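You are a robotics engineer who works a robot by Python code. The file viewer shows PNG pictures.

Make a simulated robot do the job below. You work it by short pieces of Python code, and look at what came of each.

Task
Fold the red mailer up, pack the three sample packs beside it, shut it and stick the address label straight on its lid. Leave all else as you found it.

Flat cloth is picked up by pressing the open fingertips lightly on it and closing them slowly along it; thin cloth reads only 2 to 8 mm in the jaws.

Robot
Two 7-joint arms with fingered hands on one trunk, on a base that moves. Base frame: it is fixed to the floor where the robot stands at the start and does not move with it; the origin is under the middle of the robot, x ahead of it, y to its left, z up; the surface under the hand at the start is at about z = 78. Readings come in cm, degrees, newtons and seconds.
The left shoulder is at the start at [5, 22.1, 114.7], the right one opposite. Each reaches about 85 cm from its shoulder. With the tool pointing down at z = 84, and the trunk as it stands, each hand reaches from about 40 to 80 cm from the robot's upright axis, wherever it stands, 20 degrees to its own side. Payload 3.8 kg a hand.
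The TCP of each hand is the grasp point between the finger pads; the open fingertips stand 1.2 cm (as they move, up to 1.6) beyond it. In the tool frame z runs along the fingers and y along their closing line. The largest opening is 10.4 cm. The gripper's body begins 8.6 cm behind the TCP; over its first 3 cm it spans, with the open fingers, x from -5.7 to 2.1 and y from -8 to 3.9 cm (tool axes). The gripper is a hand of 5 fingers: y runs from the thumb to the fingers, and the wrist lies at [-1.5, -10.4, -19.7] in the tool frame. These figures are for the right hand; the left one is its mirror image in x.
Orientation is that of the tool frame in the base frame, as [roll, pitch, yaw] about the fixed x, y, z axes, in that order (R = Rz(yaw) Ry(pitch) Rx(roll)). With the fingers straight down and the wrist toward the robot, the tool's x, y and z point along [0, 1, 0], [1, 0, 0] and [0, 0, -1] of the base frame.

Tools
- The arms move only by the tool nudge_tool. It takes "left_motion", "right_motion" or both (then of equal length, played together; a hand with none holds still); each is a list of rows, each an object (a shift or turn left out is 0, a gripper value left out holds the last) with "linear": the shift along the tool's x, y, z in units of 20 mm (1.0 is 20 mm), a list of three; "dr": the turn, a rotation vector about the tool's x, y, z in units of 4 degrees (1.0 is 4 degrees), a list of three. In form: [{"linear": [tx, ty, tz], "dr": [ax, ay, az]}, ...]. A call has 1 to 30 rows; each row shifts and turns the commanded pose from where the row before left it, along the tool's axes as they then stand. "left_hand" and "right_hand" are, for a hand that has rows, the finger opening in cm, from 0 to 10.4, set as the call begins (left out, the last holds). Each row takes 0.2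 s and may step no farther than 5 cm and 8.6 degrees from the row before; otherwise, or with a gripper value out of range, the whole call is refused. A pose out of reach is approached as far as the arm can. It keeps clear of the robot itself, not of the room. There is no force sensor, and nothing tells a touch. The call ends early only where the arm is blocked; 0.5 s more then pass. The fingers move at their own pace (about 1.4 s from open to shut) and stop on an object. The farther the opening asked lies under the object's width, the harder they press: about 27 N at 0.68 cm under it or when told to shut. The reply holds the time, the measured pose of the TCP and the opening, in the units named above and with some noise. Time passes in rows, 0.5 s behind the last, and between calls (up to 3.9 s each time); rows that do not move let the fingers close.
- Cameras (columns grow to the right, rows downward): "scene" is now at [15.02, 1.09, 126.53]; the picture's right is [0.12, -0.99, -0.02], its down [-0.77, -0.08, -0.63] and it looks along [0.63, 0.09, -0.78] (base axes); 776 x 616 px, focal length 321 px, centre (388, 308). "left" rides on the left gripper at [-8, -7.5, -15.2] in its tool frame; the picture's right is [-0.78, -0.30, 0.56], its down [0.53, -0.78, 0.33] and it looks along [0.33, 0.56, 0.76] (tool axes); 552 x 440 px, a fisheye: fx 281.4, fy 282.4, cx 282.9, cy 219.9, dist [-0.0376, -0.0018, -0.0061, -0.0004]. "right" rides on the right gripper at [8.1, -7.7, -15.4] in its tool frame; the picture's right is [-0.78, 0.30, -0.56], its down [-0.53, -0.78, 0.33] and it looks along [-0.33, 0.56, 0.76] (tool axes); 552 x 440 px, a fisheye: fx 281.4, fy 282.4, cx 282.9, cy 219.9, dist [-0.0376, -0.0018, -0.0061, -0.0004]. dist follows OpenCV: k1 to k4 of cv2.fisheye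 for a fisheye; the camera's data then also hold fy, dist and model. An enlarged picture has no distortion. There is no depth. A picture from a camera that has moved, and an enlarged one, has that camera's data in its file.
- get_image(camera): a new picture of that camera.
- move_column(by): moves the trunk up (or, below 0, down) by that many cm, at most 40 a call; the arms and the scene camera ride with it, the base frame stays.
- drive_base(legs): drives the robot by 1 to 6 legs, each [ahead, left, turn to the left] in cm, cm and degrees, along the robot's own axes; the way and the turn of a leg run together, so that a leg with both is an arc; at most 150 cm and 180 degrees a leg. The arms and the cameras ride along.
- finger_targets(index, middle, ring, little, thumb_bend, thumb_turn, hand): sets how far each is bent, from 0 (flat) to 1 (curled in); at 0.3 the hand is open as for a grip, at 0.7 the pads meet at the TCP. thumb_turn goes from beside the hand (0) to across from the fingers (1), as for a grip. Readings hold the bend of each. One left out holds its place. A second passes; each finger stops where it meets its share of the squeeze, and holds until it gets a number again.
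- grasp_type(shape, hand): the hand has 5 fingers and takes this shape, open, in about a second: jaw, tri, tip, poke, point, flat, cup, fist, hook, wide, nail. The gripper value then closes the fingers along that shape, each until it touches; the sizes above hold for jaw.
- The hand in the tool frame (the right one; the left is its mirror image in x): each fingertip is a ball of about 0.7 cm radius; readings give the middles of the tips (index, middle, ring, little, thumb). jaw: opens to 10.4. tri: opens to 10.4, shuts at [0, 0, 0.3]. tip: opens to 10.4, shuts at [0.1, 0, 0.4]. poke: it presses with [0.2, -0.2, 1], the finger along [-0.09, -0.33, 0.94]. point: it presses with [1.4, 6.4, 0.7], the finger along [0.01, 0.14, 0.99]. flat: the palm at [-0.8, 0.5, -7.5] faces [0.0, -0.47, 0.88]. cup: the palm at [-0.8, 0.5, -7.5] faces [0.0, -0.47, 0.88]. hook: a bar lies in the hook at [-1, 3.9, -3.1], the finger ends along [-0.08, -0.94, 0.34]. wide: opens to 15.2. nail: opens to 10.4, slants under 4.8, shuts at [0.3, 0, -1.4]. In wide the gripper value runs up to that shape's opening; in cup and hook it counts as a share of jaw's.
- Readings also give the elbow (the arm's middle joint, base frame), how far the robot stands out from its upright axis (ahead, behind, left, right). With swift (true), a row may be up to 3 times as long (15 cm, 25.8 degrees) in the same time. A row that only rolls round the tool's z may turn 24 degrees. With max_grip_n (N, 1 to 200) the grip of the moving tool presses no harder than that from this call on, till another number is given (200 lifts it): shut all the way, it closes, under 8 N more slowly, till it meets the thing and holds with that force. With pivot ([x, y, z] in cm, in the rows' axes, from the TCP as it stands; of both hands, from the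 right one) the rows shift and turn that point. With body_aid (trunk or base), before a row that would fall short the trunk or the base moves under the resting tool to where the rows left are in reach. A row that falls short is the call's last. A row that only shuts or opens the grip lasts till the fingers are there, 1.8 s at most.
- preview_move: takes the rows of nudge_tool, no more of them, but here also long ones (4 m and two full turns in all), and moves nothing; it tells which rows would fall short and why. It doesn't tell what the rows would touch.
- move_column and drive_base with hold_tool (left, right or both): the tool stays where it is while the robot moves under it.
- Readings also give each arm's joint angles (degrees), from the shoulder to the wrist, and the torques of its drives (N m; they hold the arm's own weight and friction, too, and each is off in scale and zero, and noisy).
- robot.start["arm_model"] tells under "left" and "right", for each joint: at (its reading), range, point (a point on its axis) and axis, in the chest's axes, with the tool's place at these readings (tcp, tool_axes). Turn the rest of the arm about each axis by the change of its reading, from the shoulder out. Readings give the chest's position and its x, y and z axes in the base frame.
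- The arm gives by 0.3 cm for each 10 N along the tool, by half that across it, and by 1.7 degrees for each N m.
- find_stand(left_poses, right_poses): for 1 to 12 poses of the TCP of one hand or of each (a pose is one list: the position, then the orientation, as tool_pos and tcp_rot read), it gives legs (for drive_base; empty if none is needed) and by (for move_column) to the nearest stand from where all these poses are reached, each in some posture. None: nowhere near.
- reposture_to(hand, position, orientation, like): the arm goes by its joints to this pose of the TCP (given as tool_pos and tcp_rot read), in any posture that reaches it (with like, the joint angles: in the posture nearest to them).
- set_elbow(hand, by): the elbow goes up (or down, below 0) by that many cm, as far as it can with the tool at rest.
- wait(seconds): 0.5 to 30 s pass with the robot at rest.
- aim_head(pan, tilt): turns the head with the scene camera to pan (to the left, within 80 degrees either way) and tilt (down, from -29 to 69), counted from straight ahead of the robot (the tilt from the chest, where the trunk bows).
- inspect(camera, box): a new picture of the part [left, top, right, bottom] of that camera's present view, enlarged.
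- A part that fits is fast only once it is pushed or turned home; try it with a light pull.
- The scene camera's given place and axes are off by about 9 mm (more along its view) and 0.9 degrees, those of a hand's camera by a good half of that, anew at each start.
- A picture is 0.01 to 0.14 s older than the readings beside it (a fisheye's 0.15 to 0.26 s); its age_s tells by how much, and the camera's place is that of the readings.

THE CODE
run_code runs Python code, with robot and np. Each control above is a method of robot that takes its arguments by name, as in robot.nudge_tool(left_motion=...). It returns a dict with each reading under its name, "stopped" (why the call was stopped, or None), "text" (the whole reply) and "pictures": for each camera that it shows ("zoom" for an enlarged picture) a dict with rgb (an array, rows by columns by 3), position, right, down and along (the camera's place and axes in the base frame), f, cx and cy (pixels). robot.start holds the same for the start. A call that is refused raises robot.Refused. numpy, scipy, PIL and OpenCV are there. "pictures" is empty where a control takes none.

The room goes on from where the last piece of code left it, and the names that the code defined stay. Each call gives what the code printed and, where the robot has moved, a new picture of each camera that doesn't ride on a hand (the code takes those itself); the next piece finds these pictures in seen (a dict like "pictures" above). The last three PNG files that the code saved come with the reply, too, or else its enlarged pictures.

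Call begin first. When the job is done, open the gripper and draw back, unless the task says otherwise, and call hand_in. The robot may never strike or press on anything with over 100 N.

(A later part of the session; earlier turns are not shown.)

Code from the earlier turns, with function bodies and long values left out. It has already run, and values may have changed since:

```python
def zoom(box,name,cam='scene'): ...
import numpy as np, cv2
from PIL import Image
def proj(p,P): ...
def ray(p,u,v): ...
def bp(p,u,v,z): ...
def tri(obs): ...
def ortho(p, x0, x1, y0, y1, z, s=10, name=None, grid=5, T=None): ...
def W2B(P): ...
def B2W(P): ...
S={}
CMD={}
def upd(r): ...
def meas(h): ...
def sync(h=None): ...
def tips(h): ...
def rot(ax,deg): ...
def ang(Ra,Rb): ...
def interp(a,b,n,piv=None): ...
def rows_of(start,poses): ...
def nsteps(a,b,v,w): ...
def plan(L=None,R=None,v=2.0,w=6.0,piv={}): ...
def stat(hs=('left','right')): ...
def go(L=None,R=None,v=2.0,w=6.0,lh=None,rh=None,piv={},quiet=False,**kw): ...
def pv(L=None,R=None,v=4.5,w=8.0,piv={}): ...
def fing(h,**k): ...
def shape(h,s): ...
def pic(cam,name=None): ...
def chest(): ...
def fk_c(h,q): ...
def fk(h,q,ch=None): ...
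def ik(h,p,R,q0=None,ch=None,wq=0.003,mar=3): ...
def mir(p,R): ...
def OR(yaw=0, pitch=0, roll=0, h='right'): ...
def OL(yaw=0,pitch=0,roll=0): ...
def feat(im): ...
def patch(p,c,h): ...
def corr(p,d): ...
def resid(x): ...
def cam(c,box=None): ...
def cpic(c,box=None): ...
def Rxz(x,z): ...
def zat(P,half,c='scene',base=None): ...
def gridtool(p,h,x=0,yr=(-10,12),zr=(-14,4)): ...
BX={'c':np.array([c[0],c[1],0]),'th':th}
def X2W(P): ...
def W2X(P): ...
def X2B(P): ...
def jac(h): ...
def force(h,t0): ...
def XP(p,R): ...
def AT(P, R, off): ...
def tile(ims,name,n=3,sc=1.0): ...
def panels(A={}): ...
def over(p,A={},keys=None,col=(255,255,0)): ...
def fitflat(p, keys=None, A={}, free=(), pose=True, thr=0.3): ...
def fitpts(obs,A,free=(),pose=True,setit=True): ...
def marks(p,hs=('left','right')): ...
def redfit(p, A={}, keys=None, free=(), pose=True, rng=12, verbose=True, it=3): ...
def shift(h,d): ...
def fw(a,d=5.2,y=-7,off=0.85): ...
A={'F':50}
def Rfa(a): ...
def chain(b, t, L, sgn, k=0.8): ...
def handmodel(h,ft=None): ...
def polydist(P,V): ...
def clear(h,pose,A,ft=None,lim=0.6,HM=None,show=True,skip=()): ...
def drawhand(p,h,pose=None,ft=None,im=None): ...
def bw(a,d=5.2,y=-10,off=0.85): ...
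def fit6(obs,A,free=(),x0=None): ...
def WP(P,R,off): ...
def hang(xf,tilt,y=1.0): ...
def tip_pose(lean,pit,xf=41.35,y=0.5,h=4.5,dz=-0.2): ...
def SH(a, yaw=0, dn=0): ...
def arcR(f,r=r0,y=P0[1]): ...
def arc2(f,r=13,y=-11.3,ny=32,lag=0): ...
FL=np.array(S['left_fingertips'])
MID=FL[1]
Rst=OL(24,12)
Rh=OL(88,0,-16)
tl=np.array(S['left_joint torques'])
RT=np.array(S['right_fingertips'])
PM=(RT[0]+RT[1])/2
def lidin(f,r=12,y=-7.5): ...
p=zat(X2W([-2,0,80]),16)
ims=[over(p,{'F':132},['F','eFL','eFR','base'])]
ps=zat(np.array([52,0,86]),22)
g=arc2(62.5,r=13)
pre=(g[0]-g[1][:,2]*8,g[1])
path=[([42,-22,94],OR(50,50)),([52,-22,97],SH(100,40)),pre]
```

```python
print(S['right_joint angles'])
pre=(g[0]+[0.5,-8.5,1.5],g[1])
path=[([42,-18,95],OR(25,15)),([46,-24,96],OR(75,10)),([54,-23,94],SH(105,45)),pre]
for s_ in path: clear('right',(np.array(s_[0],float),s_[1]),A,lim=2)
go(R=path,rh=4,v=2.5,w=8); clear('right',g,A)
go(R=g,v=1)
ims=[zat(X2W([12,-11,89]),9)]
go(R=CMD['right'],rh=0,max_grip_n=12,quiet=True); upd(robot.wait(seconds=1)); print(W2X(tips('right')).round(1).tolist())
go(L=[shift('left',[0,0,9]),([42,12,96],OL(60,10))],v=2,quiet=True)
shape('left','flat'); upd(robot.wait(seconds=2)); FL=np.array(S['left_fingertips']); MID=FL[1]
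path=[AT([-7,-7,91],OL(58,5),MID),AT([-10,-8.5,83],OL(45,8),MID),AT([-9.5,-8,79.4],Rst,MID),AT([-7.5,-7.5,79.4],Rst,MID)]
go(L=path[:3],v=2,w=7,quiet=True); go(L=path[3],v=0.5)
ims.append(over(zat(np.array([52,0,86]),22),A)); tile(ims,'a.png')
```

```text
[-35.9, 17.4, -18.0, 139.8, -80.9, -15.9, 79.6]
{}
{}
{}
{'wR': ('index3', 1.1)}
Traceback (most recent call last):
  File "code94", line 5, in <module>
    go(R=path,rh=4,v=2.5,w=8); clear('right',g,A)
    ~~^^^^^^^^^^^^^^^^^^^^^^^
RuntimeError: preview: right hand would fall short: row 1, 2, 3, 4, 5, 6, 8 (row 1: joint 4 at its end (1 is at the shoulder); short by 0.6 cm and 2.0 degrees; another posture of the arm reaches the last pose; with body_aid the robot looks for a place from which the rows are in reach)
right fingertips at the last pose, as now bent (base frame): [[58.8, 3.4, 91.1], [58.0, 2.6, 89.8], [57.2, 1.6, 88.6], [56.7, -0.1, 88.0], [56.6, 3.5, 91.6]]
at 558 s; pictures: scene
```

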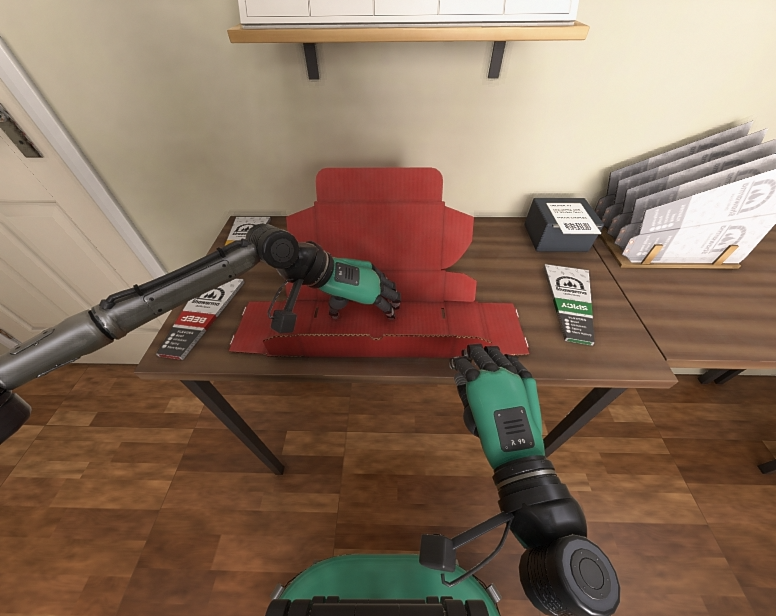

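```python
path=[([39,-13,88],OR(12,25)),([44,-18,94],OR(30,10)),([46,-24,96],OR(75,10)),([54,-23,94],SH(105,45)),pre]
for s_ in path: clear('right',(np.array(s_[0],float),s_[1]),A,lim=2)
go(R=path,rh=4,v=2.5,w=8); clear('right',g,A)
go(R=g,v=1)
ims=[zat(X2W([12,-11,89]),9)]
go(R=CMD['right'],rh=0,max_grip_n=12,quiet=True); upd(robot.wait(seconds=1)); print(W2X(tips('right')).round(1).tolist())
go(L=[shift('left',[0,0,9]),([42,12,96],OL(60,10))],v=2,quiet=True)
shape('left','flat'); upd(robot.wait(seconds=2)); FL=np.array(S['left_fingertips']); MID=FL[1]
path=[AT([-7,-7,91],OL(58,5),MID),AT([-10,-8.5,83],OL(45,8),MID),AT([-9.5,-8,79.4],Rst,MID),AT([-7.5,-7.5,79.4],Rst,MID)]
go(L=path[:3],v=2,w=7,quiet=True); go(L=path[3],v=0.5)
ims.append(over(zat(np.array([52,0,86]),22),A)); tile(ims,'a.png')
```

```text
{}
{}
{}
{}
{'wR': ('index3', 1.1)}
Traceback (most recent call last):
  File "code95", line 3, in <module>
    go(R=path,rh=4,v=2.5,w=8); clear('right',g,A)
    ~~^^^^^^^^^^^^^^^^^^^^^^^
RuntimeError: preview: right hand would fall short: row 2, 3, 4, 5, 6, 7, 8 (row 2: joint 4 at its end (1 is at the shoulder); short by 1.0 cm and 6.0 degrees; another posture of the arm reaches the last pose; with body_aid the robot looks for a place from which the rows are in reach)
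right fingertips at the last pose, as now bent (base frame): [[58.8, 3.4, 91.1], [58.0, 2.6, 89.8], [57.2, 1.6, 88.6], [56.7, -0.1, 88.0], [56.6, 3.5, 91.6]]
at 558 s; pictures: scene
```

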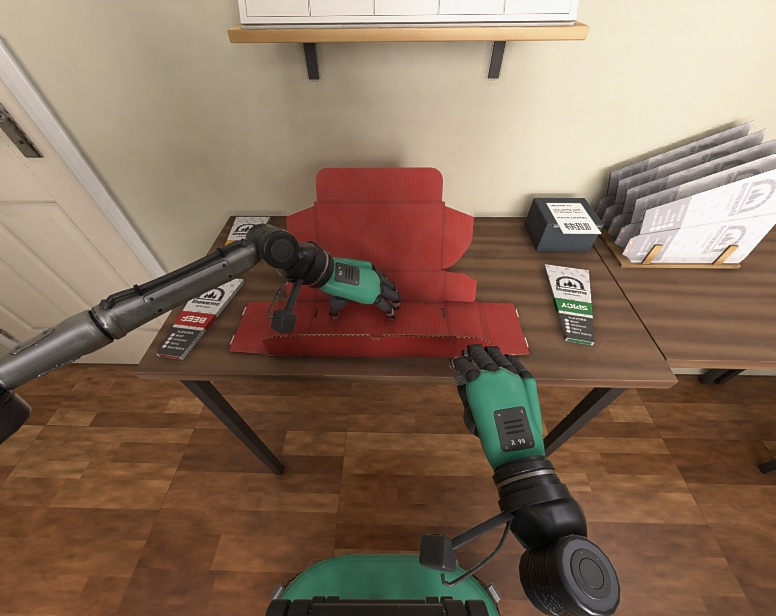

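```python
path=[([46,-14,89],OR(12,50)),([47,-16,91],OR(35,15)),([48,-22,94],OR(75,10)),([54,-23,94],SH(105,45)),pre]
for s_ in path: clear('right',(np.array(s_[0],float),s_[1]),A,lim=2)
go(R=path,rh=4,v=2.5,w=8); clear('right',g,A)
go(R=g,v=1)
ims=[zat(X2W([12,-11,89]),9)]
go(R=CMD['right'],rh=0,max_grip_n=12,quiet=True); upd(robot.wait(seconds=1)); print(W2X(tips('right')).round(1).tolist())
go(L=[shift('left',[0,0,9]),([42,12,96],OL(60,10))],v=2,quiet=True)
shape('left','flat'); upd(robot.wait(seconds=2)); FL=np.array(S['left_fingertips']); MID=FL[1]
path=[AT([-7,-7,91],OL(58,5),MID),AT([-10,-8.5,83],OL(45,8),MID),AT([-9.5,-8,79.4],Rst,MID),AT([-7.5,-7.5,79.4],Rst,MID)]
go(L=path[:3],v=2,w=7,quiet=True); go(L=path[3],v=0.5)
ims.append(over(zat(np.array([52,0,86]),22),A)); tile(ims,'a.png')
```

```text
{}
{}
{}
{}
{'wR': ('index3', 1.1)}
right p [ 61.83 -19.23  91.36] err [-0.34  0.25  0.23] angerr 0.3 gap 3.73 q [69.8, 37.8, -48.9, 53.4, 104.1, -67.1, 28.9]
{}
right p [ 61.43 -11.04  89.93] err [-0.24 -0.07  0.3 ] angerr 0.2 gap 3.73 q [68.0, 34.1, -53.0, 61.1, 99.8, -58.9, 38.1]
[[12.7, -10.7, 90.1], [12.2, -11.7, 88.8], [11.4, -12.8, 87.6], [11.3, -14.6, 87.0], [11.2, -11.1, 90.2]]
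left p [32.23 -3.7  75.74] err [-0.06 -0.03  0.4 ] angerr 0.4 gap 9.59 q [33.9, 33.8, -75.7, 126.9, -8.6, -71.4, 60.5]
at 582 s; pictures: scene, a.png
```

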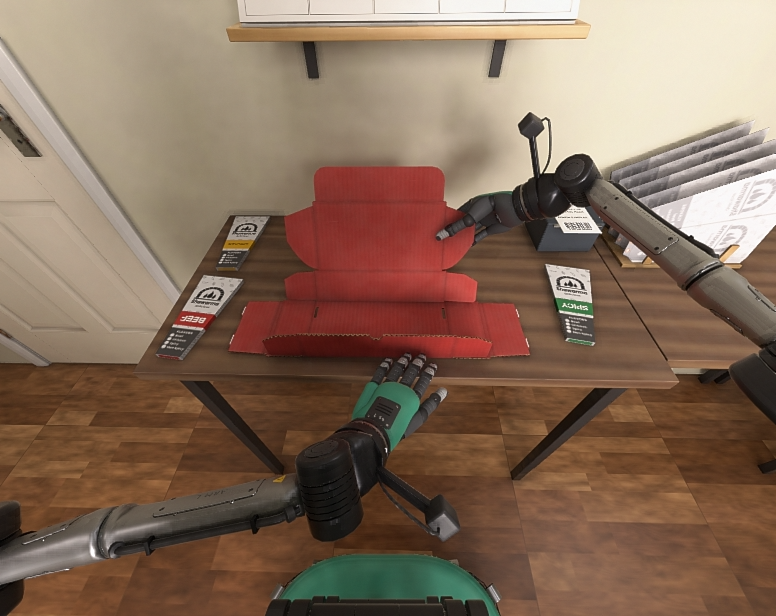

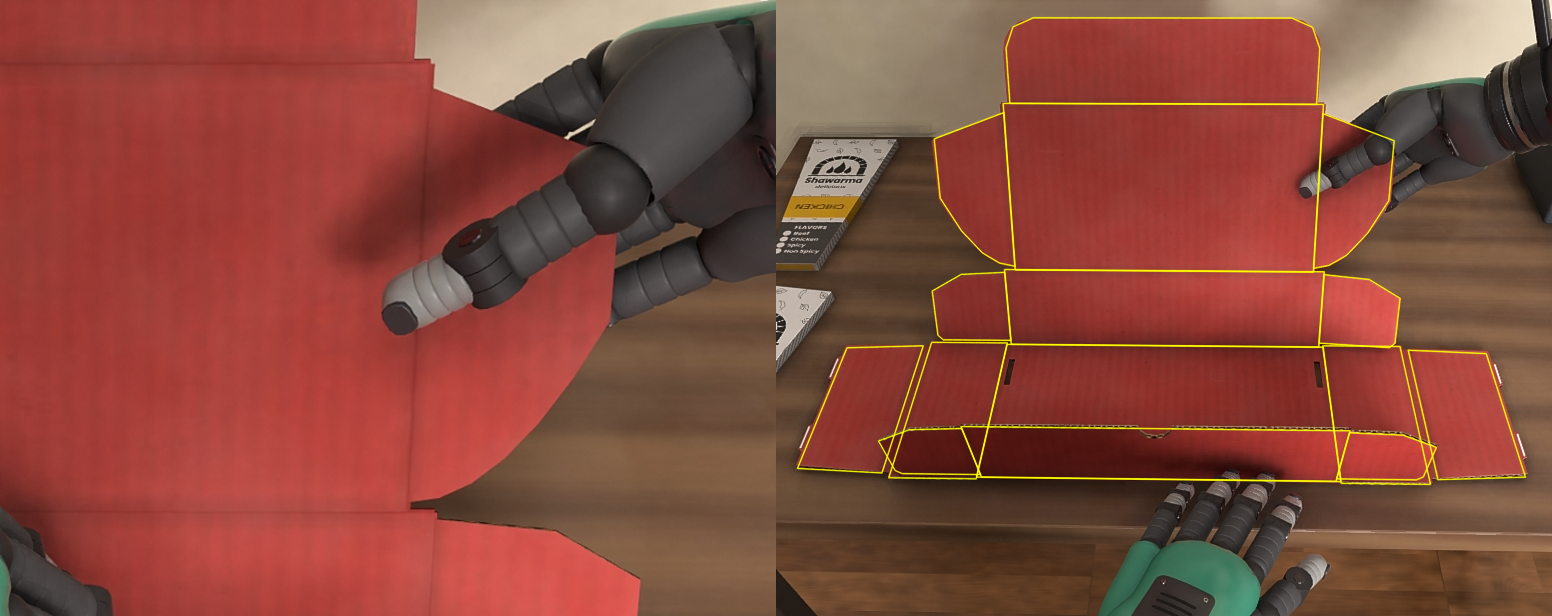

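```python
def rr_(f): return np.interp(f,[62,95,125],[12.9,12.9,13.15])
def overB(fm):
    go(R=[arc2(f,r=rr_(f)) for f in list(range(int(fcur)+8,int(fm)-3,8))+[fm]],v=0.8,w=4.5,quiet=True); print(W2X(meas('right')[0]),W2X(CMD['right'][0]))
    go(R=[arc2(f,r=13.2,lag=3) for f in [fm-10,110,100,92]],v=0.9,w=5,quiet=True)
    go(R=CMD['right'],rh=4,max_grip_n=200,quiet=True); upd(robot.wait(seconds=1))
fcur=62; overB(132)
ps=zat(np.array([52,0,86]),22); A.update(B=87,lid=0)
redfit(ps,A,keys=['iL','iR','sL','sR'],rng=10); redfit(ps,A,keys=['tuck','wL','lid','eBL'],free=['B','lid'],pose=False,rng=14)
Image.fromarray(over(ps,A)).save('a.png')
```

```text
[ -2.45 -11.36  88.  ] [ -2.35 -11.3   87.87]
n 83 med 0.87 c [49.66  0.35  0.  ] th -1.6 {}
n 58 med 0.64 c [49.66  0.35  0.  ] th -1.6 {'B': 89.0, 'lid': -0.4}
at 593 s; pictures: scene, a.png
```

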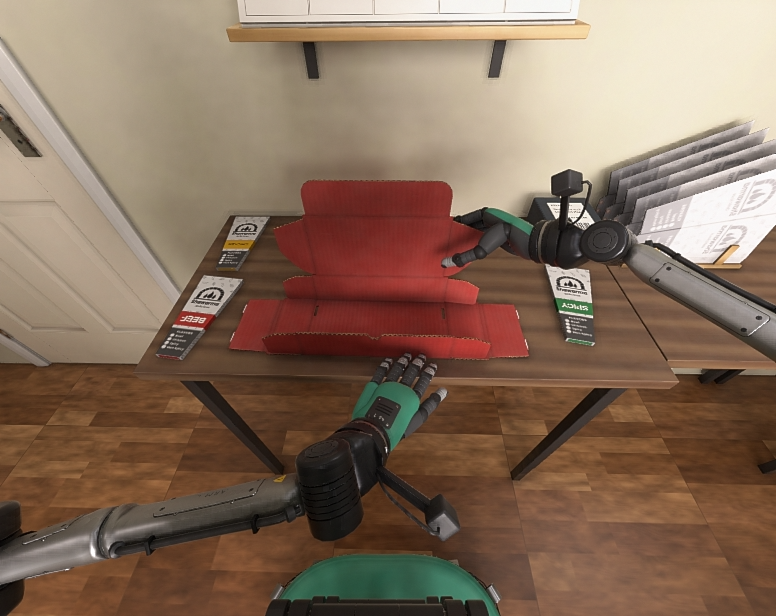

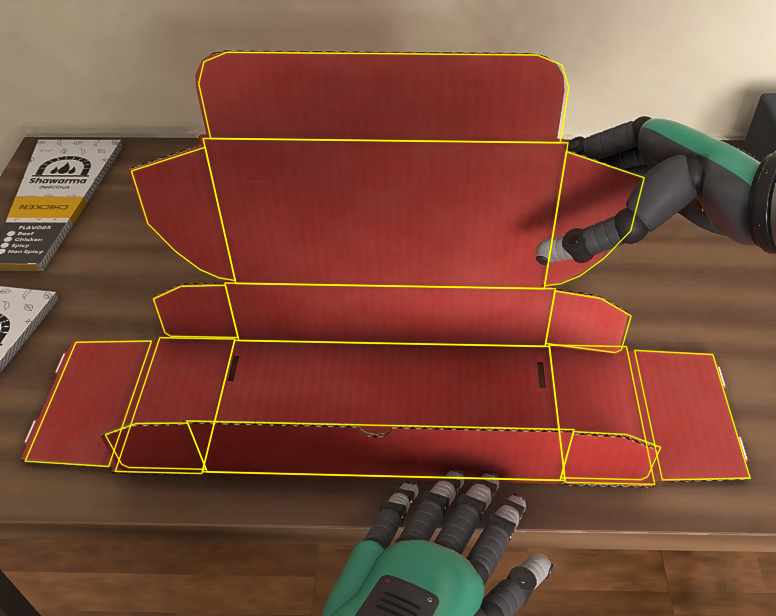

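```python
p_,R_=CMD['right']
go(R=[(p_+[0,-9,1.5],R_)],L=[shift('left',[-1.5,0,0.5]),AT([-10,-5,88],OL(45,8),MID)],v=1.5,quiet=True)
go(R=([48,-26,93],OR(80,20)),L=([43,8,94],OL(70,5)),v=2.5,w=8)
shape('left','jaw'); shape('right','point'); go(L=CMD['left'],lh=9,quiet=True); upd(robot.wait(seconds=2)); print(S['right_fingertips'],S['right_bend'])
def HO(h,yaw,pit=0,roll=0): return OR(yaw,pit,roll,h)
def sg(h): return -1 if h=='right' else 1
def earpose(h,end,e,d=4.3,hh=2.2,pit=18):
    # h: hand = side; end 'F' or 'B'
    sx=-1 if end=='F' else 1; s=sg(h); er=np.radians(e)
    u=np.array([-sx*np.sin(er),s*np.cos(er),0]); n=np.array([-sx*np.cos(er),-s*np.sin(er),0])
    P=np.array([sx*6.5,s*12.65,78+hh])+d*u-0.85*n
    yaw=np.interp(e,[0,45,90,140],[45,60,85,92] if end=='F' else [100,92,75,65])
    return AT(P,HO(h,yaw,pit),np.array(S[h+'_fingertips'][0]))
for end in 'BF':
    for e in [-8,20,50,90,115,138]:
        ps_=earpose('right',end,e); q,er,_=ik('right',*ps_); B_=dict(A); B_['e'+end+'R']=max(e,0)
        if end=='F': B_['eBR']=93
        print(end,e,'%.1f'%er,q.round(),clear('right',ps_,B_,show=False))
```

```text
left p [42.78  7.99 94.16] err [-0.22 -0.01  0.16] angerr 0.4 gap 9.59 q [68.8, 53.9, -56.5, 114.9, 89.4, -64.0, -17.1]
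right p [ 47.84 -25.86  93.22] err [-0.16  0.14  0.22] angerr 0.2 gap 3.88 q [49.8, 59.5, -31.2, 86.0, 118.6, -78.6, -68.3]
[[1.34, 6.23, -0.01], [-1.0, -0.68, -5.69], [-2.5, -1.01, -6.25], [-3.73, -0.97, -6.78], [1.87, 3.06, -2.77]] [0.29, 1.0, 1.0, 1.0, 0.99, 0.87]
B -8 3.0 [  77.   18.  -47.   11.  102.  -92. -113.] {}
B 20 0.8 [  76.   19.  -47.   11.  104.  -93. -112.] {'eBR': ('index3', 0.0)}
B 50 0.0 [ 60.  34. -43.  47. 108. -83. -93.] {'eBR': ('index3', 0.0)}
B 90 0.0 [ 44.  46. -40.  78. 107. -62. -72.] {'eBR': ('index3', 0.0)}
B 115 0.0 [ 41.  48. -40.  85. 103. -54. -64.] {'eBR': ('index3', 0.0)}
B 138 0.0 [ 41.  48. -41.  89.  98. -49. -56.] {'eBR': ('index3', 0.0)}
F -8 0.0 [-15.  38.   7. 125.  68. -50. -36.] {'eFR': ('index3', 0.6)}
F 20 0.0 [ 25.  80. -47. 116. 107. -18. -47.] {'eFR': ('index3', -0.0)}
F 50 0.0 [ 26.  67. -36. 103. 110. -39. -61.] {'eFR': ('index3', -0.0)}
F 90 0.0 [ 43.  48. -40.  80. 110. -69. -79.] {'eFR': ('index3', 0.0)}
F 115 0.0 [ 46.  44. -42.  77. 109. -71. -80.] {'eFR': ('index3', 0.0)}
F 138 0.0 [ 47.  42. -43.  77. 108. -73. -80.] {'eFR': ('index3', 0.0)}
at 606 s; pictures: scene
```

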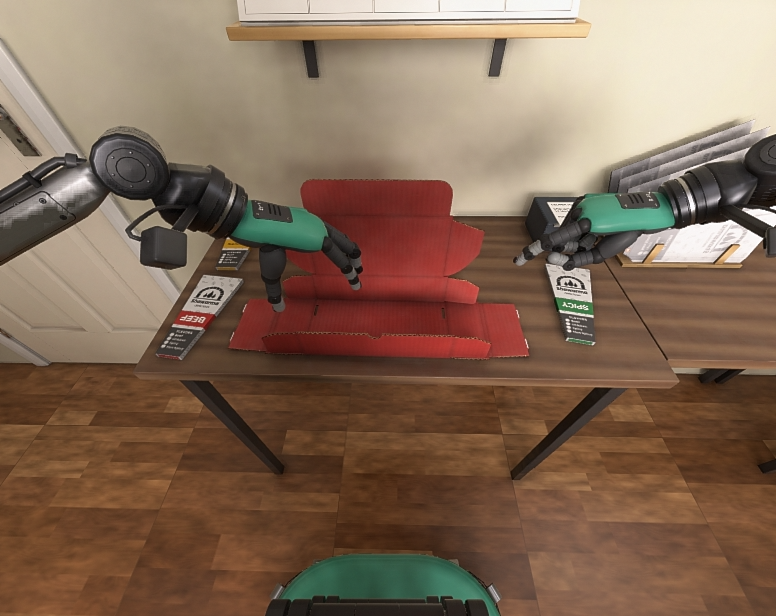

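```python
upd(robot.drive_base(legs=[[5,0,0]])); upd(robot.wait(seconds=0.5)); sync(); print(B2W([*S['robot x, y, heading'][:2],0]),meas('left')[0])
def hold(h,x=0,y=4,z=78.3,roll=-16,yaw=88):
    R=HO(h,yaw,0,roll); y=y*sg(h); k='L' if h=='left' else 'R'
    clear(h,XP([x,y,79.4],R),A,skip=['base'])
    go(**{k:[XP([x,y,91],R),XP([x,y,80.5],R)]},v=2,w=7,quiet=True); t=np.array(S[h+'_joint torques'])
    go(**{k:XP([x,y,z],R)},v=0.7,quiet=True); print('hold',force(h,t))
def mv(h,path,**k): return go(**{('L' if h=='left' else 'R'):path},**k)
hold('left',x=-0.3)
def up(ps_,d): return (ps_[0]+np.array(d,float),ps_[1])
st=earpose('right','B',-14)
mv('right',[up(st,[0,-5,9]),up(st,[0,-3,0.5]),st],v=2,w=6)
ims=[zat(X2W([4,-15,81]),8,'right')]
mv('right',[earpose('right','B',e) for e in range(0,121,10)]+[earpose('right','B',128),earpose('right','B',134)],v=0.8,w=4)
ims.append(over(zat(X2W([2,-12,81]),9),dict(A,eBR=134),['eBR','B','base']))
mv('right',[earpose('right','B',e) for e in [120,100,80,65]],v=1.2,w=5,quiet=True)
ims.append(over(zat(X2W([2,-12,81]),9),dict(A,eBR=90),['eBR','B','base'])); tile(ims,'a.png')
```

```text
[1.26 0.08 0.  ] [47.83  7.96 94.26]
{'table': ('index3', 0.2)}
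hold [-1.39 -0.41 17.48]
Traceback (most recent call last):
  File "code99", line 11, in <module>
    mv('right',[up(st,[0,-5,9]),up(st,[0,-3,0.5]),st],v=2,w=6)
    ~~^^^^^^^^^^^^^^^^^^^^^^^^^^^^^^^^^^^^^^^^^^^^^^^^^^^^^^^^
  File "code99", line 7, in mv
    def mv(h,path,**k): return go(**{('L' if h=='left' else 'R'):path},**k)
                               ~~^^^^^^^^^^^^^^^^^^^^^^^^^^^^^^^^^^^^^^^^^^
RuntimeError: preview: right hand would fall short: row 5 (row 5: the arm is stretched; short by 2.8 cm and 0.0 degrees; another posture of the arm reaches the last pose; with body_aid the robot looks for a place from which the rows are in reach)
right fingertips at the last pose, as now bent (base frame): [[54.3, 7.2, 80.3], [55.4, -1.5, 83.5], [56.8, -2.1, 83.9], [58.0, -2.5, 84.4], [53.3, 3.5, 81.8]]
at 611 s; pictures: scene
```

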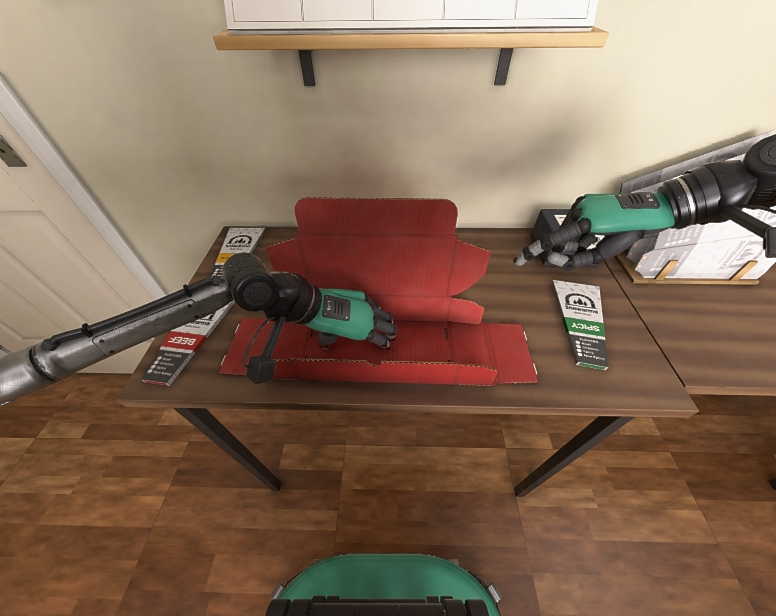

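```python
def earpose(h,end,e,d=4.3,hh=2.2,pit=15):
    sx=-1 if end=='F' else 1; s=sg(h); er=np.radians(e)
    u=np.array([-sx*np.sin(er),s*np.cos(er),0]); n=np.array([-sx*np.cos(er),-s*np.sin(er),0])
    P=np.array([sx*6.5,s*12.65,78+hh])+d*u-0.85*n
    yaw=np.interp(e,[0,45,90,140],[55,65,85,92] if end=='F' else [92,88,75,65])
    return AT(P,HO(h,yaw,pit),np.array(S[h+'_fingertips'][0]))
st=earpose('right','B',-7)
for s_ in [up(st,[0,-4,8]),up(st,[0,-2,1]),st]: clear('right',s_,A)
mv('right',[up(st,[0,-4,8]),up(st,[0,-2,1]),st],v=2,w=6)
ims=[zat(X2W([4,-15,81]),8,'right')]
mv('right',[earpose('right','B',e) for e in range(0,121,10)]+[earpose('right','B',128),earpose('right','B',134)],v=0.8,w=4)
ims.append(over(zat(X2W([2,-12,81]),9),dict(A,eBR=134),['eBR','B','base']))
mv('right',[earpose('right','B',e) for e in [120,100,80,65]],v=1.2,w=5,quiet=True)
ims.append(over(zat(X2W([2,-12,81]),9),dict(A,eBR=90),['eBR','B','base'])); tile(ims,'a.png')
```

```text
{}
{}
{}
right p [ 58.56 -22.68  78.6 ] err [ 0.11 -0.    0.02] angerr 0.4 gap 9.58 q [59.3, 34.7, -41.1, 50.1, 103.6, -85.3, -91.7]
right p [ 50.82 -15.99  78.72] err [-0.01  0.02  0.14] angerr 0.0 gap 9.58 q [34.9, 55.9, -41.1, 101.1, 95.0, -46.0, -49.3]
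at 622 s; pictures: scene, a.png
```

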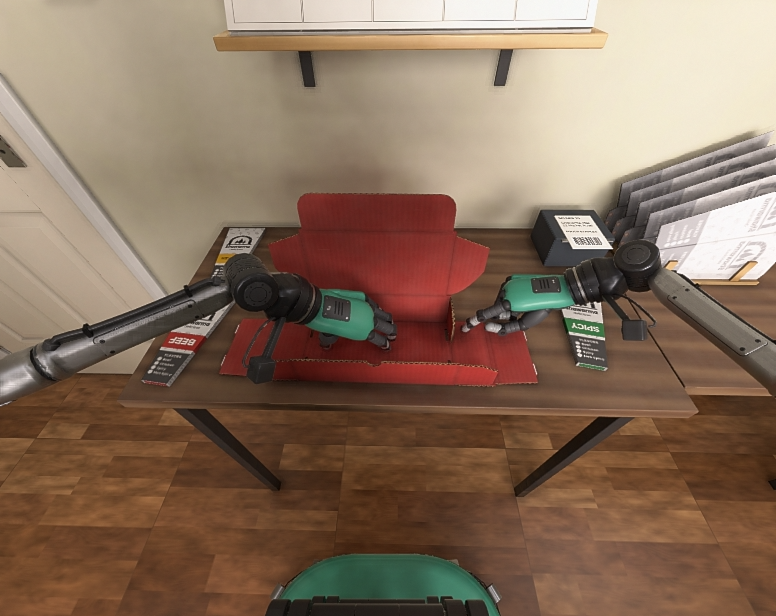

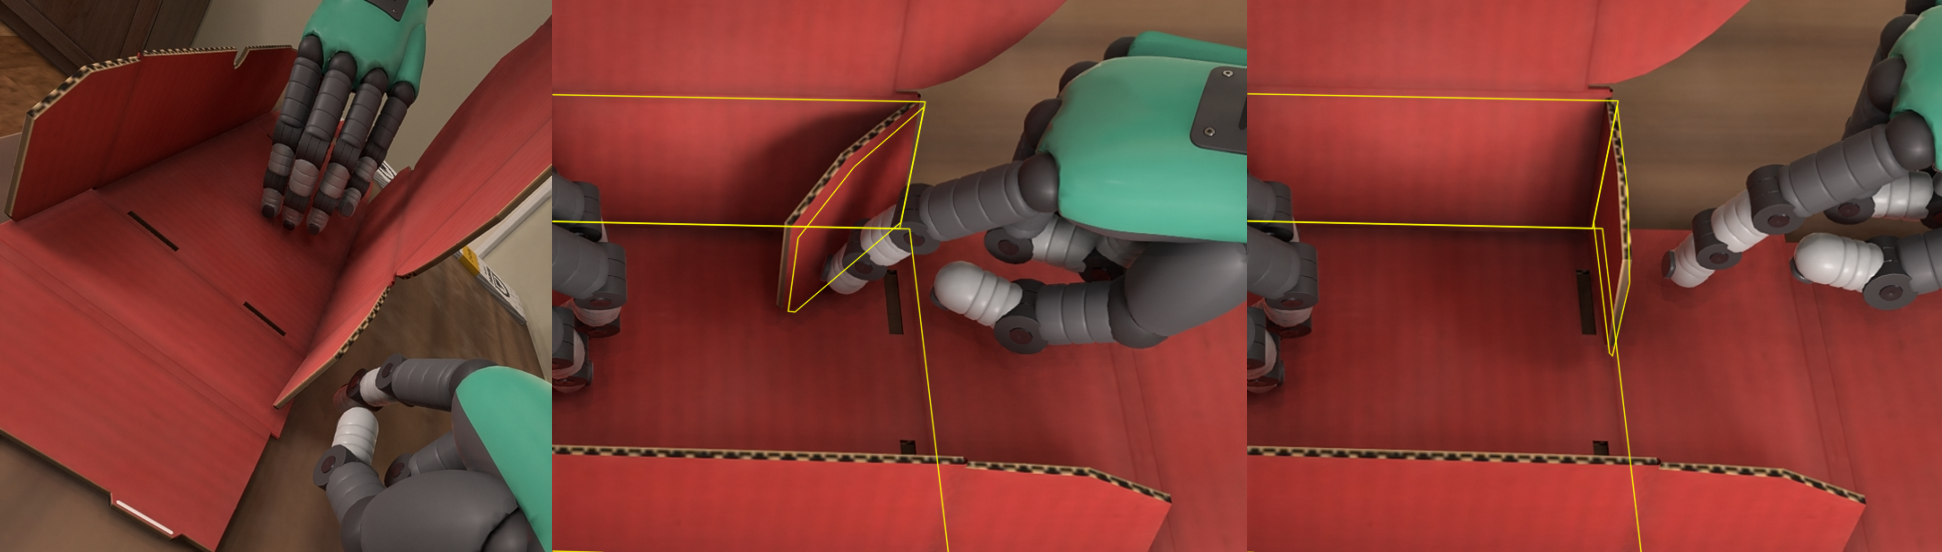

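```python
mv('right',[earpose('right','B',e) for e in [85,105,120,130,138]],v=0.9,w=5,quiet=True)
mv('right',[earpose('right','B',e) for e in [120,100,80,65]],v=1.2,w=5,quiet=True)
A['eBR']=93
st=earpose('right','F',-14)
path=[shift('right',[0,-3,9]),up(st,[0,-2,9]),up(st,[-0.5,-1,1]),st]
for s_ in path: clear('right',s_,A)
mv('right',path,v=2,w=6,quiet=True)
mv('right',[earpose('right','F',e) for e in range(0,121,10)]+[earpose('right','F',129),earpose('right','F',137)],v=0.8,w=4)
ims=[over(zat(X2W([0,-12,81]),9),dict(A,eFR=137),['eFR','F','base'])]
mv('right',[earpose('right','F',e) for e in [120,100,80,65]],v=1.2,w=5,quiet=True)
ims.append(over(zat(X2W([0,-12,81]),9),dict(A,eFR=93),['eFR','eBR','F','B','base'])); tile(ims,'a.png')
```

```text
{}
{}
{}
{}
right p [ 47.81 -15.64  78.54] err [0.06 0.09 0.03] angerr 0.2 gap 9.62 q [40.7, 51.1, -42.7, 92.2, 107.0, -67.3, -74.4]
at 638 s; pictures: scene, a.png
```

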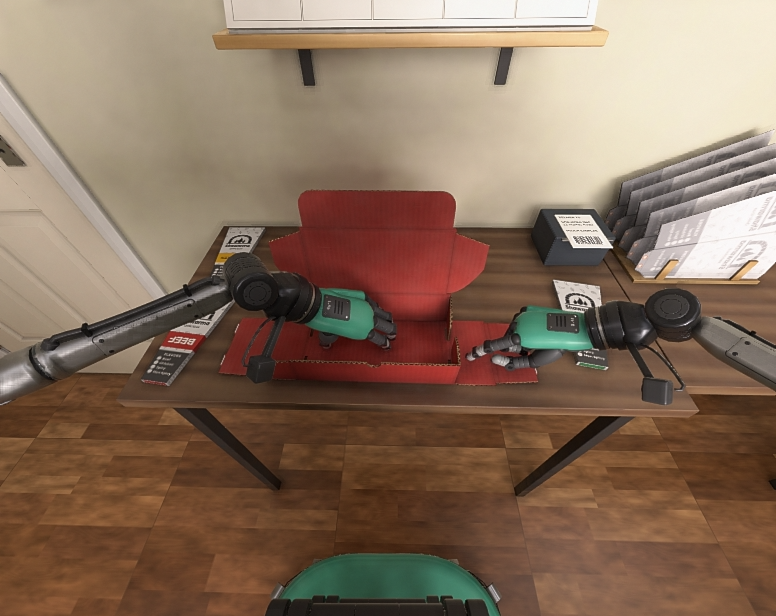

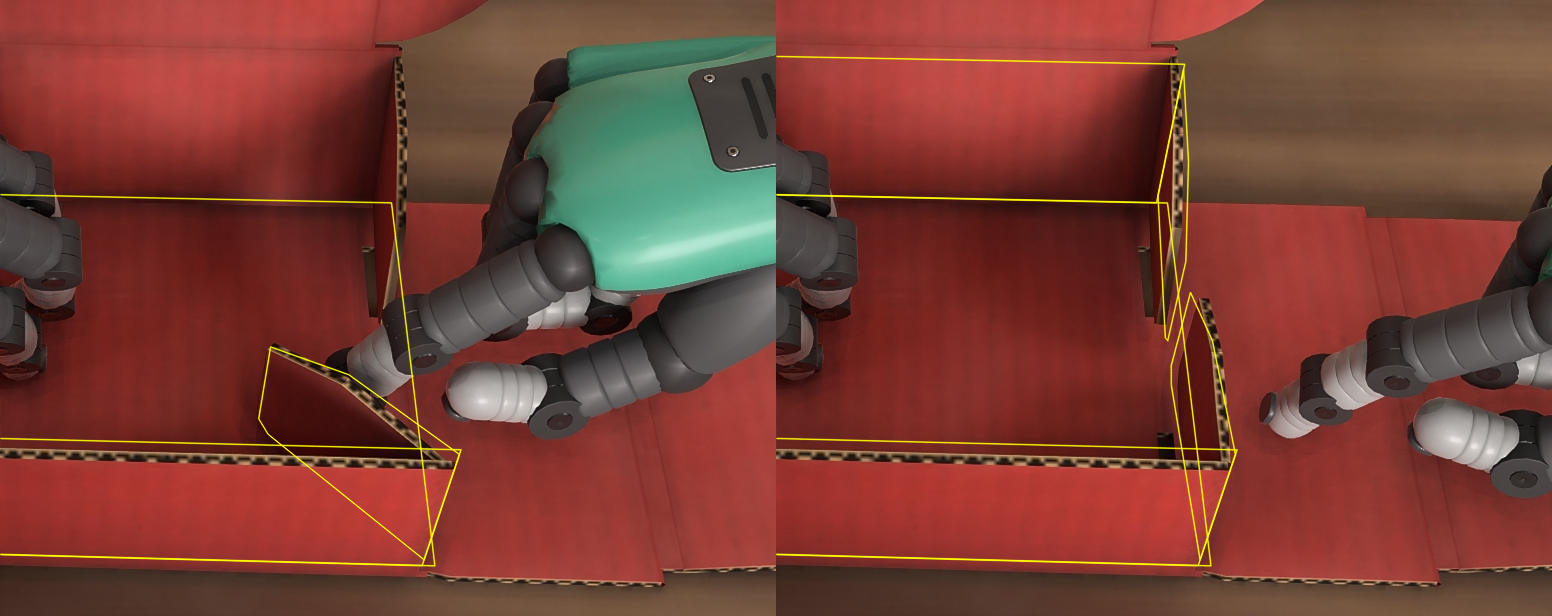

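```python
mv('right',[earpose('right','F',e,hh=1.5) for e in [80,100,120,132,142]],v=0.9,w=5,quiet=True)
mv('right',[earpose('right','F',e,hh=1.5) for e in [120,100,80,65]],v=1.2,w=5,quiet=True)
A.update(eFR=92,F=85,B=84)
ims=[over(zat(X2W([0,-12,81]),9),A,['eFR','eBR','F','B','base'])]
go(R=shift('right',[0,-3,12]),L=shift('left',[0,0,12]),v=2,quiet=True)
go(L=([48,24,93],OL(80,15)),v=2.5,w=7,quiet=True)
shape('right','jaw'); shape('left','point'); go(R=CMD['right'],rh=9,quiet=True); upd(robot.wait(seconds=2)); print(S['left_fingertips'])
ps=zat(np.array([52,0,86]),22); redfit(ps,A,keys=['iL','iR','sL','sR'],rng=10); redfit(ps,A,keys=['tuck','wL','wR','lid','eBL'],free=['B','lid'],pose=False,rng=14)
ims.append(over(ps,A)); tile(ims,'a.png')
hold('right',x=-0.3,z=78.4)
st=earpose('left','B',-12,hh=1.5)
for s_ in [up(st,[0,4,8]),up(st,[0,2,1]),st]: clear('left',s_,A)
```

```text
[[-1.31, 6.29, -0.05], [1.04, -0.74, -5.67], [2.43, -1.03, -6.22], [3.7, -0.95, -6.65], [-1.9, 3.03, -2.74]]
n 97 med 0.79 c [49.63  0.32  0.  ] th -1.6 {}
n 73 med 1.18 c [49.63  0.32  0.  ] th -1.6 {'B': 83.2, 'lid': 0.4}
{'table': ('index3', 0.2)}
hold [-2.11 -1.35 16.65]
{}
{'eBL': ('index2', 0.4)}
{'eBL': ('index1', 0.4)}
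at 657 s; pictures: scene, a.png
```

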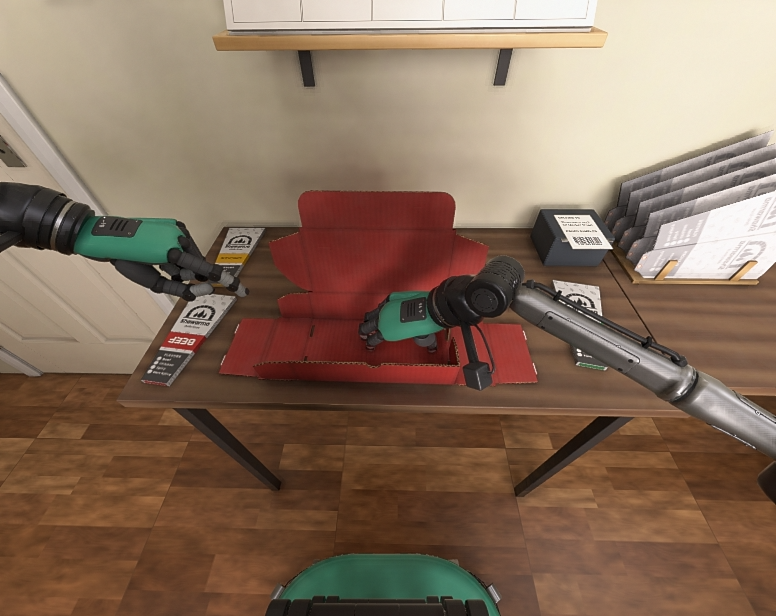

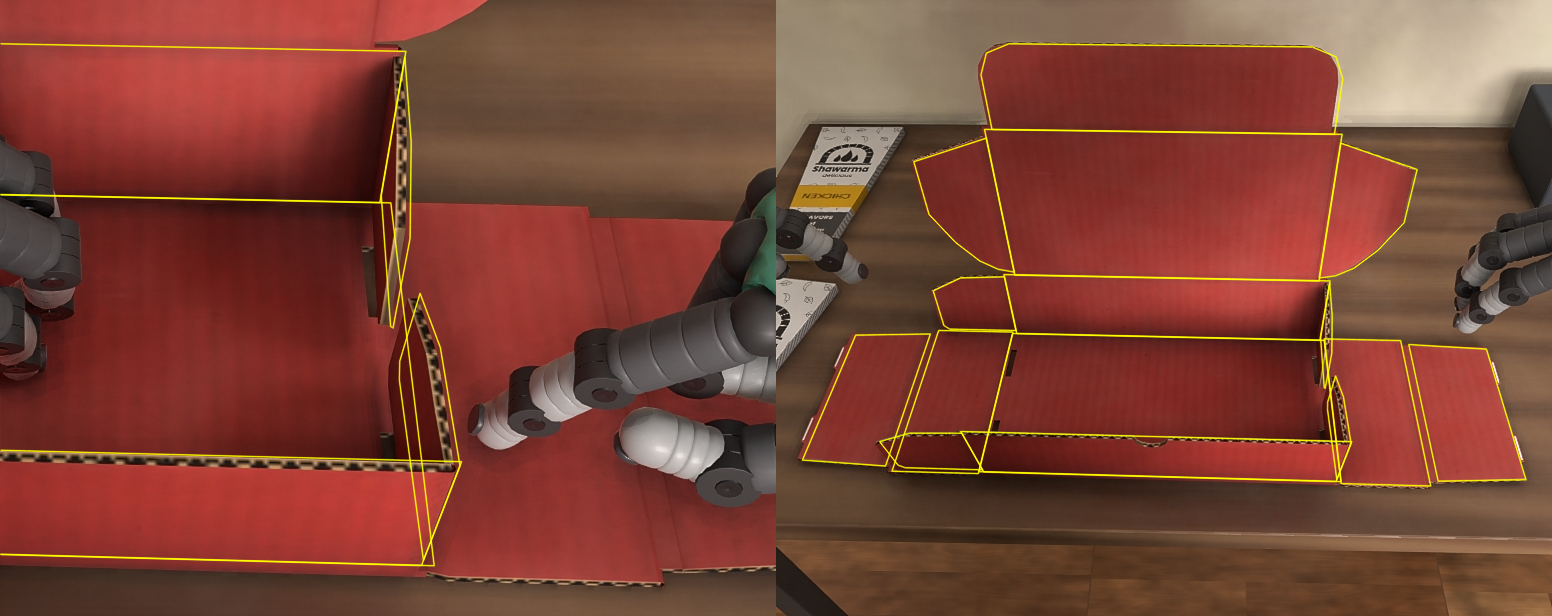

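```python
BX['c']=np.array([49.6,0.5,0])
st=earpose('left','B',-18,hh=1.5)
mv('left',[up(st,[0,5,8]),up(st,[0,3,1]),st],v=2,w=6,quiet=True)
mv('left',[earpose('left','B',e,hh=1.5) for e in range(-8,123,10)]+[earpose('left','B',e,hh=1.5) for e in [130,138]],v=0.8,w=4)
ims=[over(zat(X2W([0,12,81]),9),dict(A,eBL=138),['eBL','B','base'])]
mv('left',[earpose('left','B',e,hh=1.5) for e in [120,100,80,65]],v=1.2,w=5,quiet=True)
A['eBL']=92
st=earpose('left','F',-16,hh=1.5)
path=[shift('left',[0,3,9]),up(st,[0,2,9]),up(st,[-0.5,1,1]),st]
for s_ in path: clear('left',s_,A)
mv('left',path,v=2,w=6,quiet=True)
mv('left',[earpose('left','F',e,hh=1.5) for e in range(0,121,10)]+[earpose('left','F',e,hh=1.5) for e in [130,140]],v=0.8,w=4)
ims.append(over(zat(X2W([0,12,81]),9),dict(A,eFL=140),['eFL','F','base']))
mv('left',[earpose('left','F',e,hh=1.5) for e in [120,100,80,62]],v=1.2,w=5,quiet=True)
A['eFL']=92
ims.append(over(zat(X2W([0,12,81]),9),A,['eFL','eBL','F','B','base'])); tile(ims,'a.png')
```

```text
left p [51.75 16.61 77.69] err [ 0.03  0.08 -0.13] angerr 0.2 gap 9.58 q [45.9, 58.6, -55.0, 96.2, 106.3, -42.6, -57.6]
{}
{}
{}
{}
left p [48.52 16.58 77.84] err [ 0.05  0.16 -0.09] angerr 0.5 gap 9.58 q [52.0, 53.4, -57.5, 86.4, 116.9, -65.9, -82.3]
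at 681 s; pictures: scene
```

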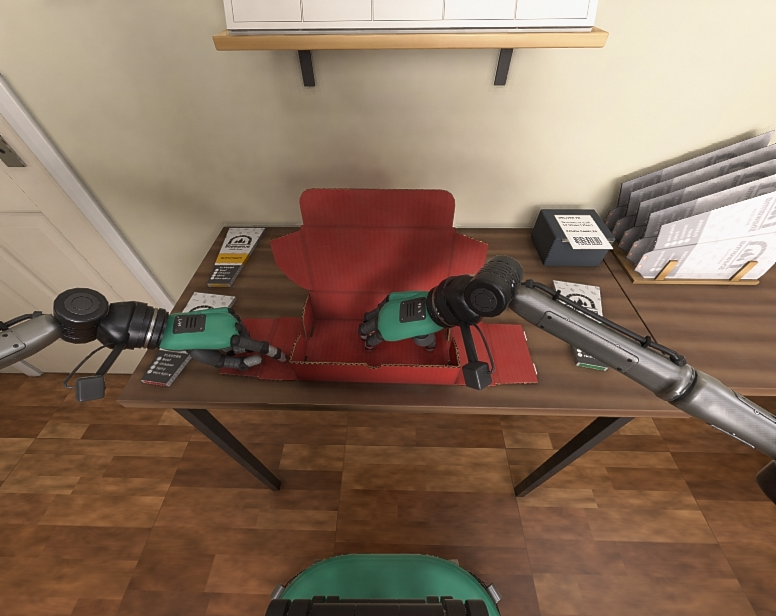

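View /workdir/runs/start0/a.png

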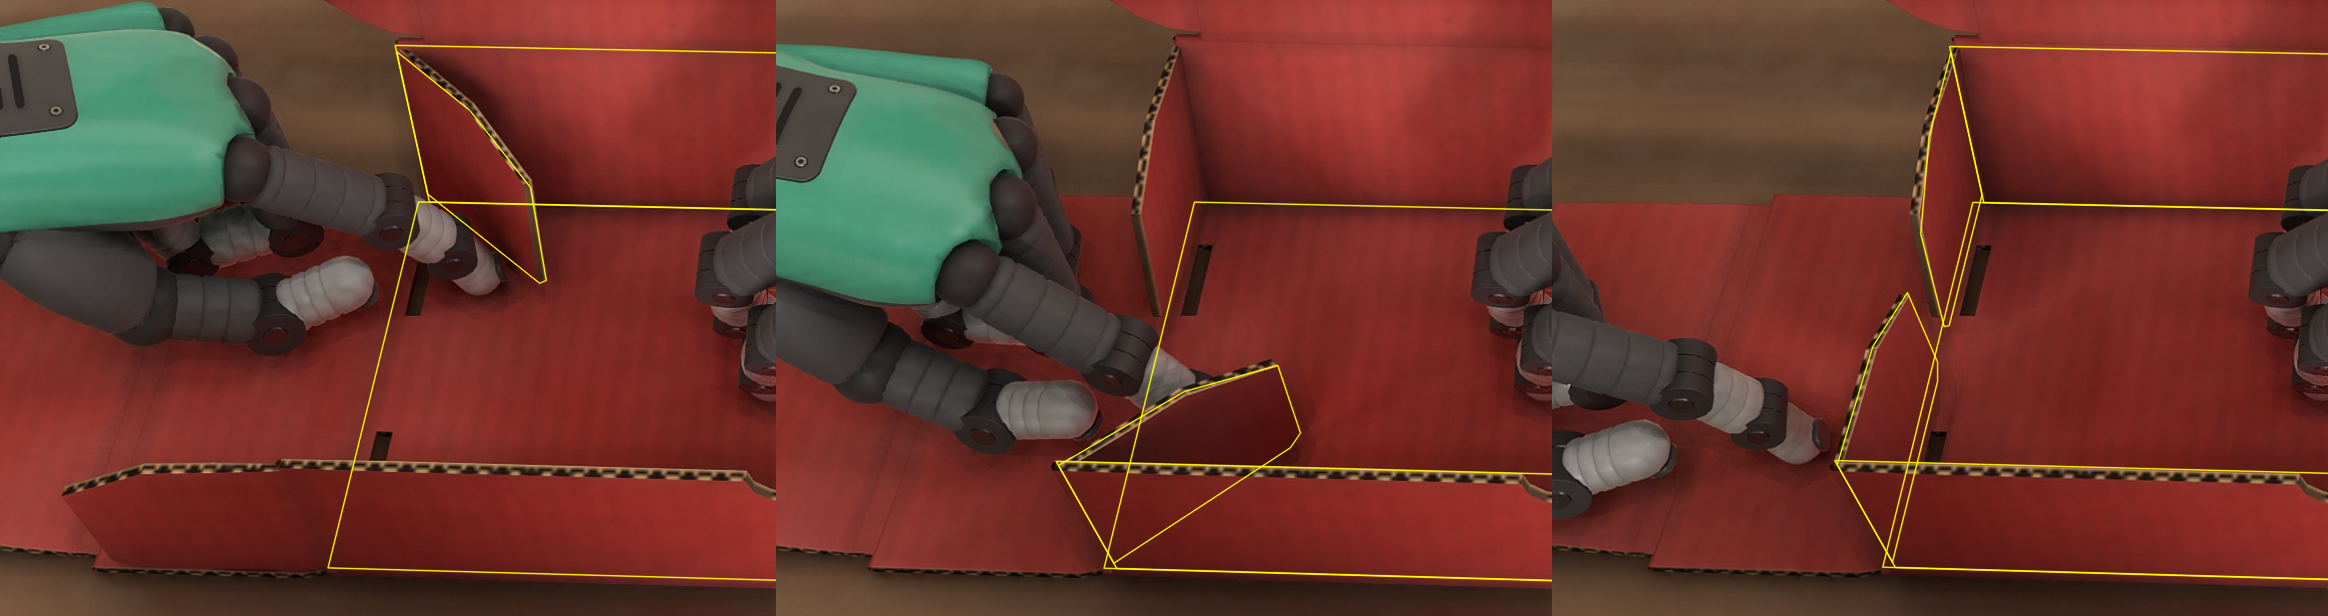

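```python
def tile(ims,name,n=3,sc=1.0):
    ims=[i['rgb'] if isinstance(i,dict) else i for i in ims]
    H=min(i.shape[0] for i in ims)
    ims=[cv2.resize(i,(int(i.shape[1]*H/i.shape[0]*sc),int(H*sc)),interpolation=cv2.INTER_AREA) for i in ims]
    rows=[np.hstack(ims[i:i+n]) for i in range(0,len(ims),n)]
    Wd=max(r.shape[1] for r in rows); im=np.vstack([np.pad(r,((0,0),(0,Wd-r.shape[1]),(0,0))) for r in rows])
    k=min(1,1900/max(im.shape[:2]))
    if k<1: im=cv2.resize(im,None,fx=k,fy=k,interpolation=cv2.INTER_AREA)
    Image.fromarray(im).save(name)
A.update(B=81,F=84,eBL=90,eFL=90)
go(L=shift('left',[0,3,12]),R=shift('right',[0,0,12]),v=2,quiet=True)
go(R=([46,-24,93],OR(60,15)),v=2.5,w=7,quiet=True)
upd(robot.drive_base(legs=[[-8,0,0]])); upd(robot.wait(seconds=0.5)); sync(); print(B2W([*S['robot x, y, heading'][:2],0]))
shape('left','jaw'); shape('right','point'); go(L=CMD['left'],lh=3,quiet=True); upd(robot.wait(seconds=1.5))
Rg=OL(0,6,5)
go(L=[XP([-6.6,6,91],OL(35,6,0)),XP([-6.8,0,89],Rg)],v=2.5,w=7,quiet=True)
clear('left',XP([-6.6,0,79.8],Rg),A)
go(L=XP([-6.6,0,79.8],Rg),v=1.2)
go(L=CMD['left'],lh=0,max_grip_n=10,quiet=True); upd(robot.wait(seconds=1)); print(S['left_fingertips'])
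go(L=(CMD['left'][0]+[-7.3,0,0.1],rot('z',-1)@CMD['left'][1]),v=0.7)
BX['c']=BX['c']+[-7.3,0,0]
ps=zat(np.array([46,0,84]),24); redfit(ps,A,keys=['iL','iR','sL','sR'],rng=14); Image.fromarray(over(ps,A)).save('a.png')
```

```text
[-6.8  -0.25  0.  ]
{'table': ('thumb3', 0.6)}
left p [43.18  0.82 79.68] err [ 0.18  0.13 -0.12] angerr 0.2 gap 2.99 q [55.7, 31.0, -72.2, 111.8, 14.3, -78.8, 74.7]
[[-0.72, 0.11, 0.35], [1.06, 0.19, 0.43], [2.7, 0.22, -0.01], [4.37, 0.27, -1.25], [-0.04, -1.16, 0.28]]
left p [35.75  0.55 79.97] err [ 0.05 -0.14  0.07] angerr 0.2 gap 0.02 q [51.3, 34.7, -75.5, 125.2, 8.7, -85.9, 79.6]
n 97 med 0.80 c [42.22  0.56  0.  ] th 1.7 {}
at 705 s; pictures: scene, a.png
```

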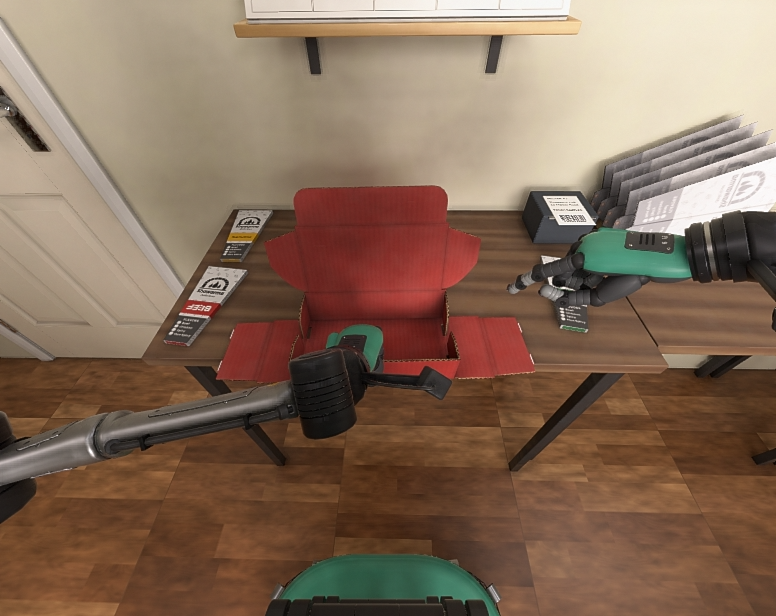

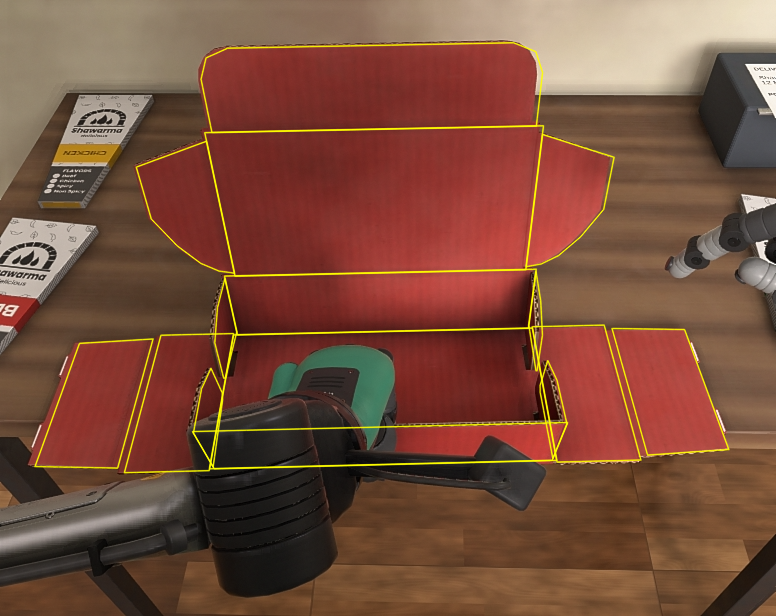

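```python
go(L=(CMD['left'][0]+[-0.6,0,0],rot('z',-3)@CMD['left'][1]),v=0.3,w=0.7,quiet=True)
go(L=CMD['left'],lh=3,max_grip_n=200,quiet=True); upd(robot.wait(seconds=0.5))
go(L=shift('left',[0,0,11]),v=1.5,quiet=True)
BX['c']=BX['c']+[-0.6,-0.3,0]; BX['th']-=2.7
go(L=XP([0,4,91],OL(88,0,-14)),lh=9,v=2.5,w=8,quiet=True)
ps=zat(np.array([44,0,80]),24); redfit(ps,A,keys=['iL','iR','sL','sR'],rng=14); Image.fromarray(over(ps,A)).save('a.png')
ortho(ps,32,50,-32,32,77.9,s=20,name='b.png',T=W2B,grid=2)
```

```text
n 100 med 0.74 c [41.5   0.45  0.  ] th 0.2 {}
at 713 s; pictures: scene, a.png, b.png
```

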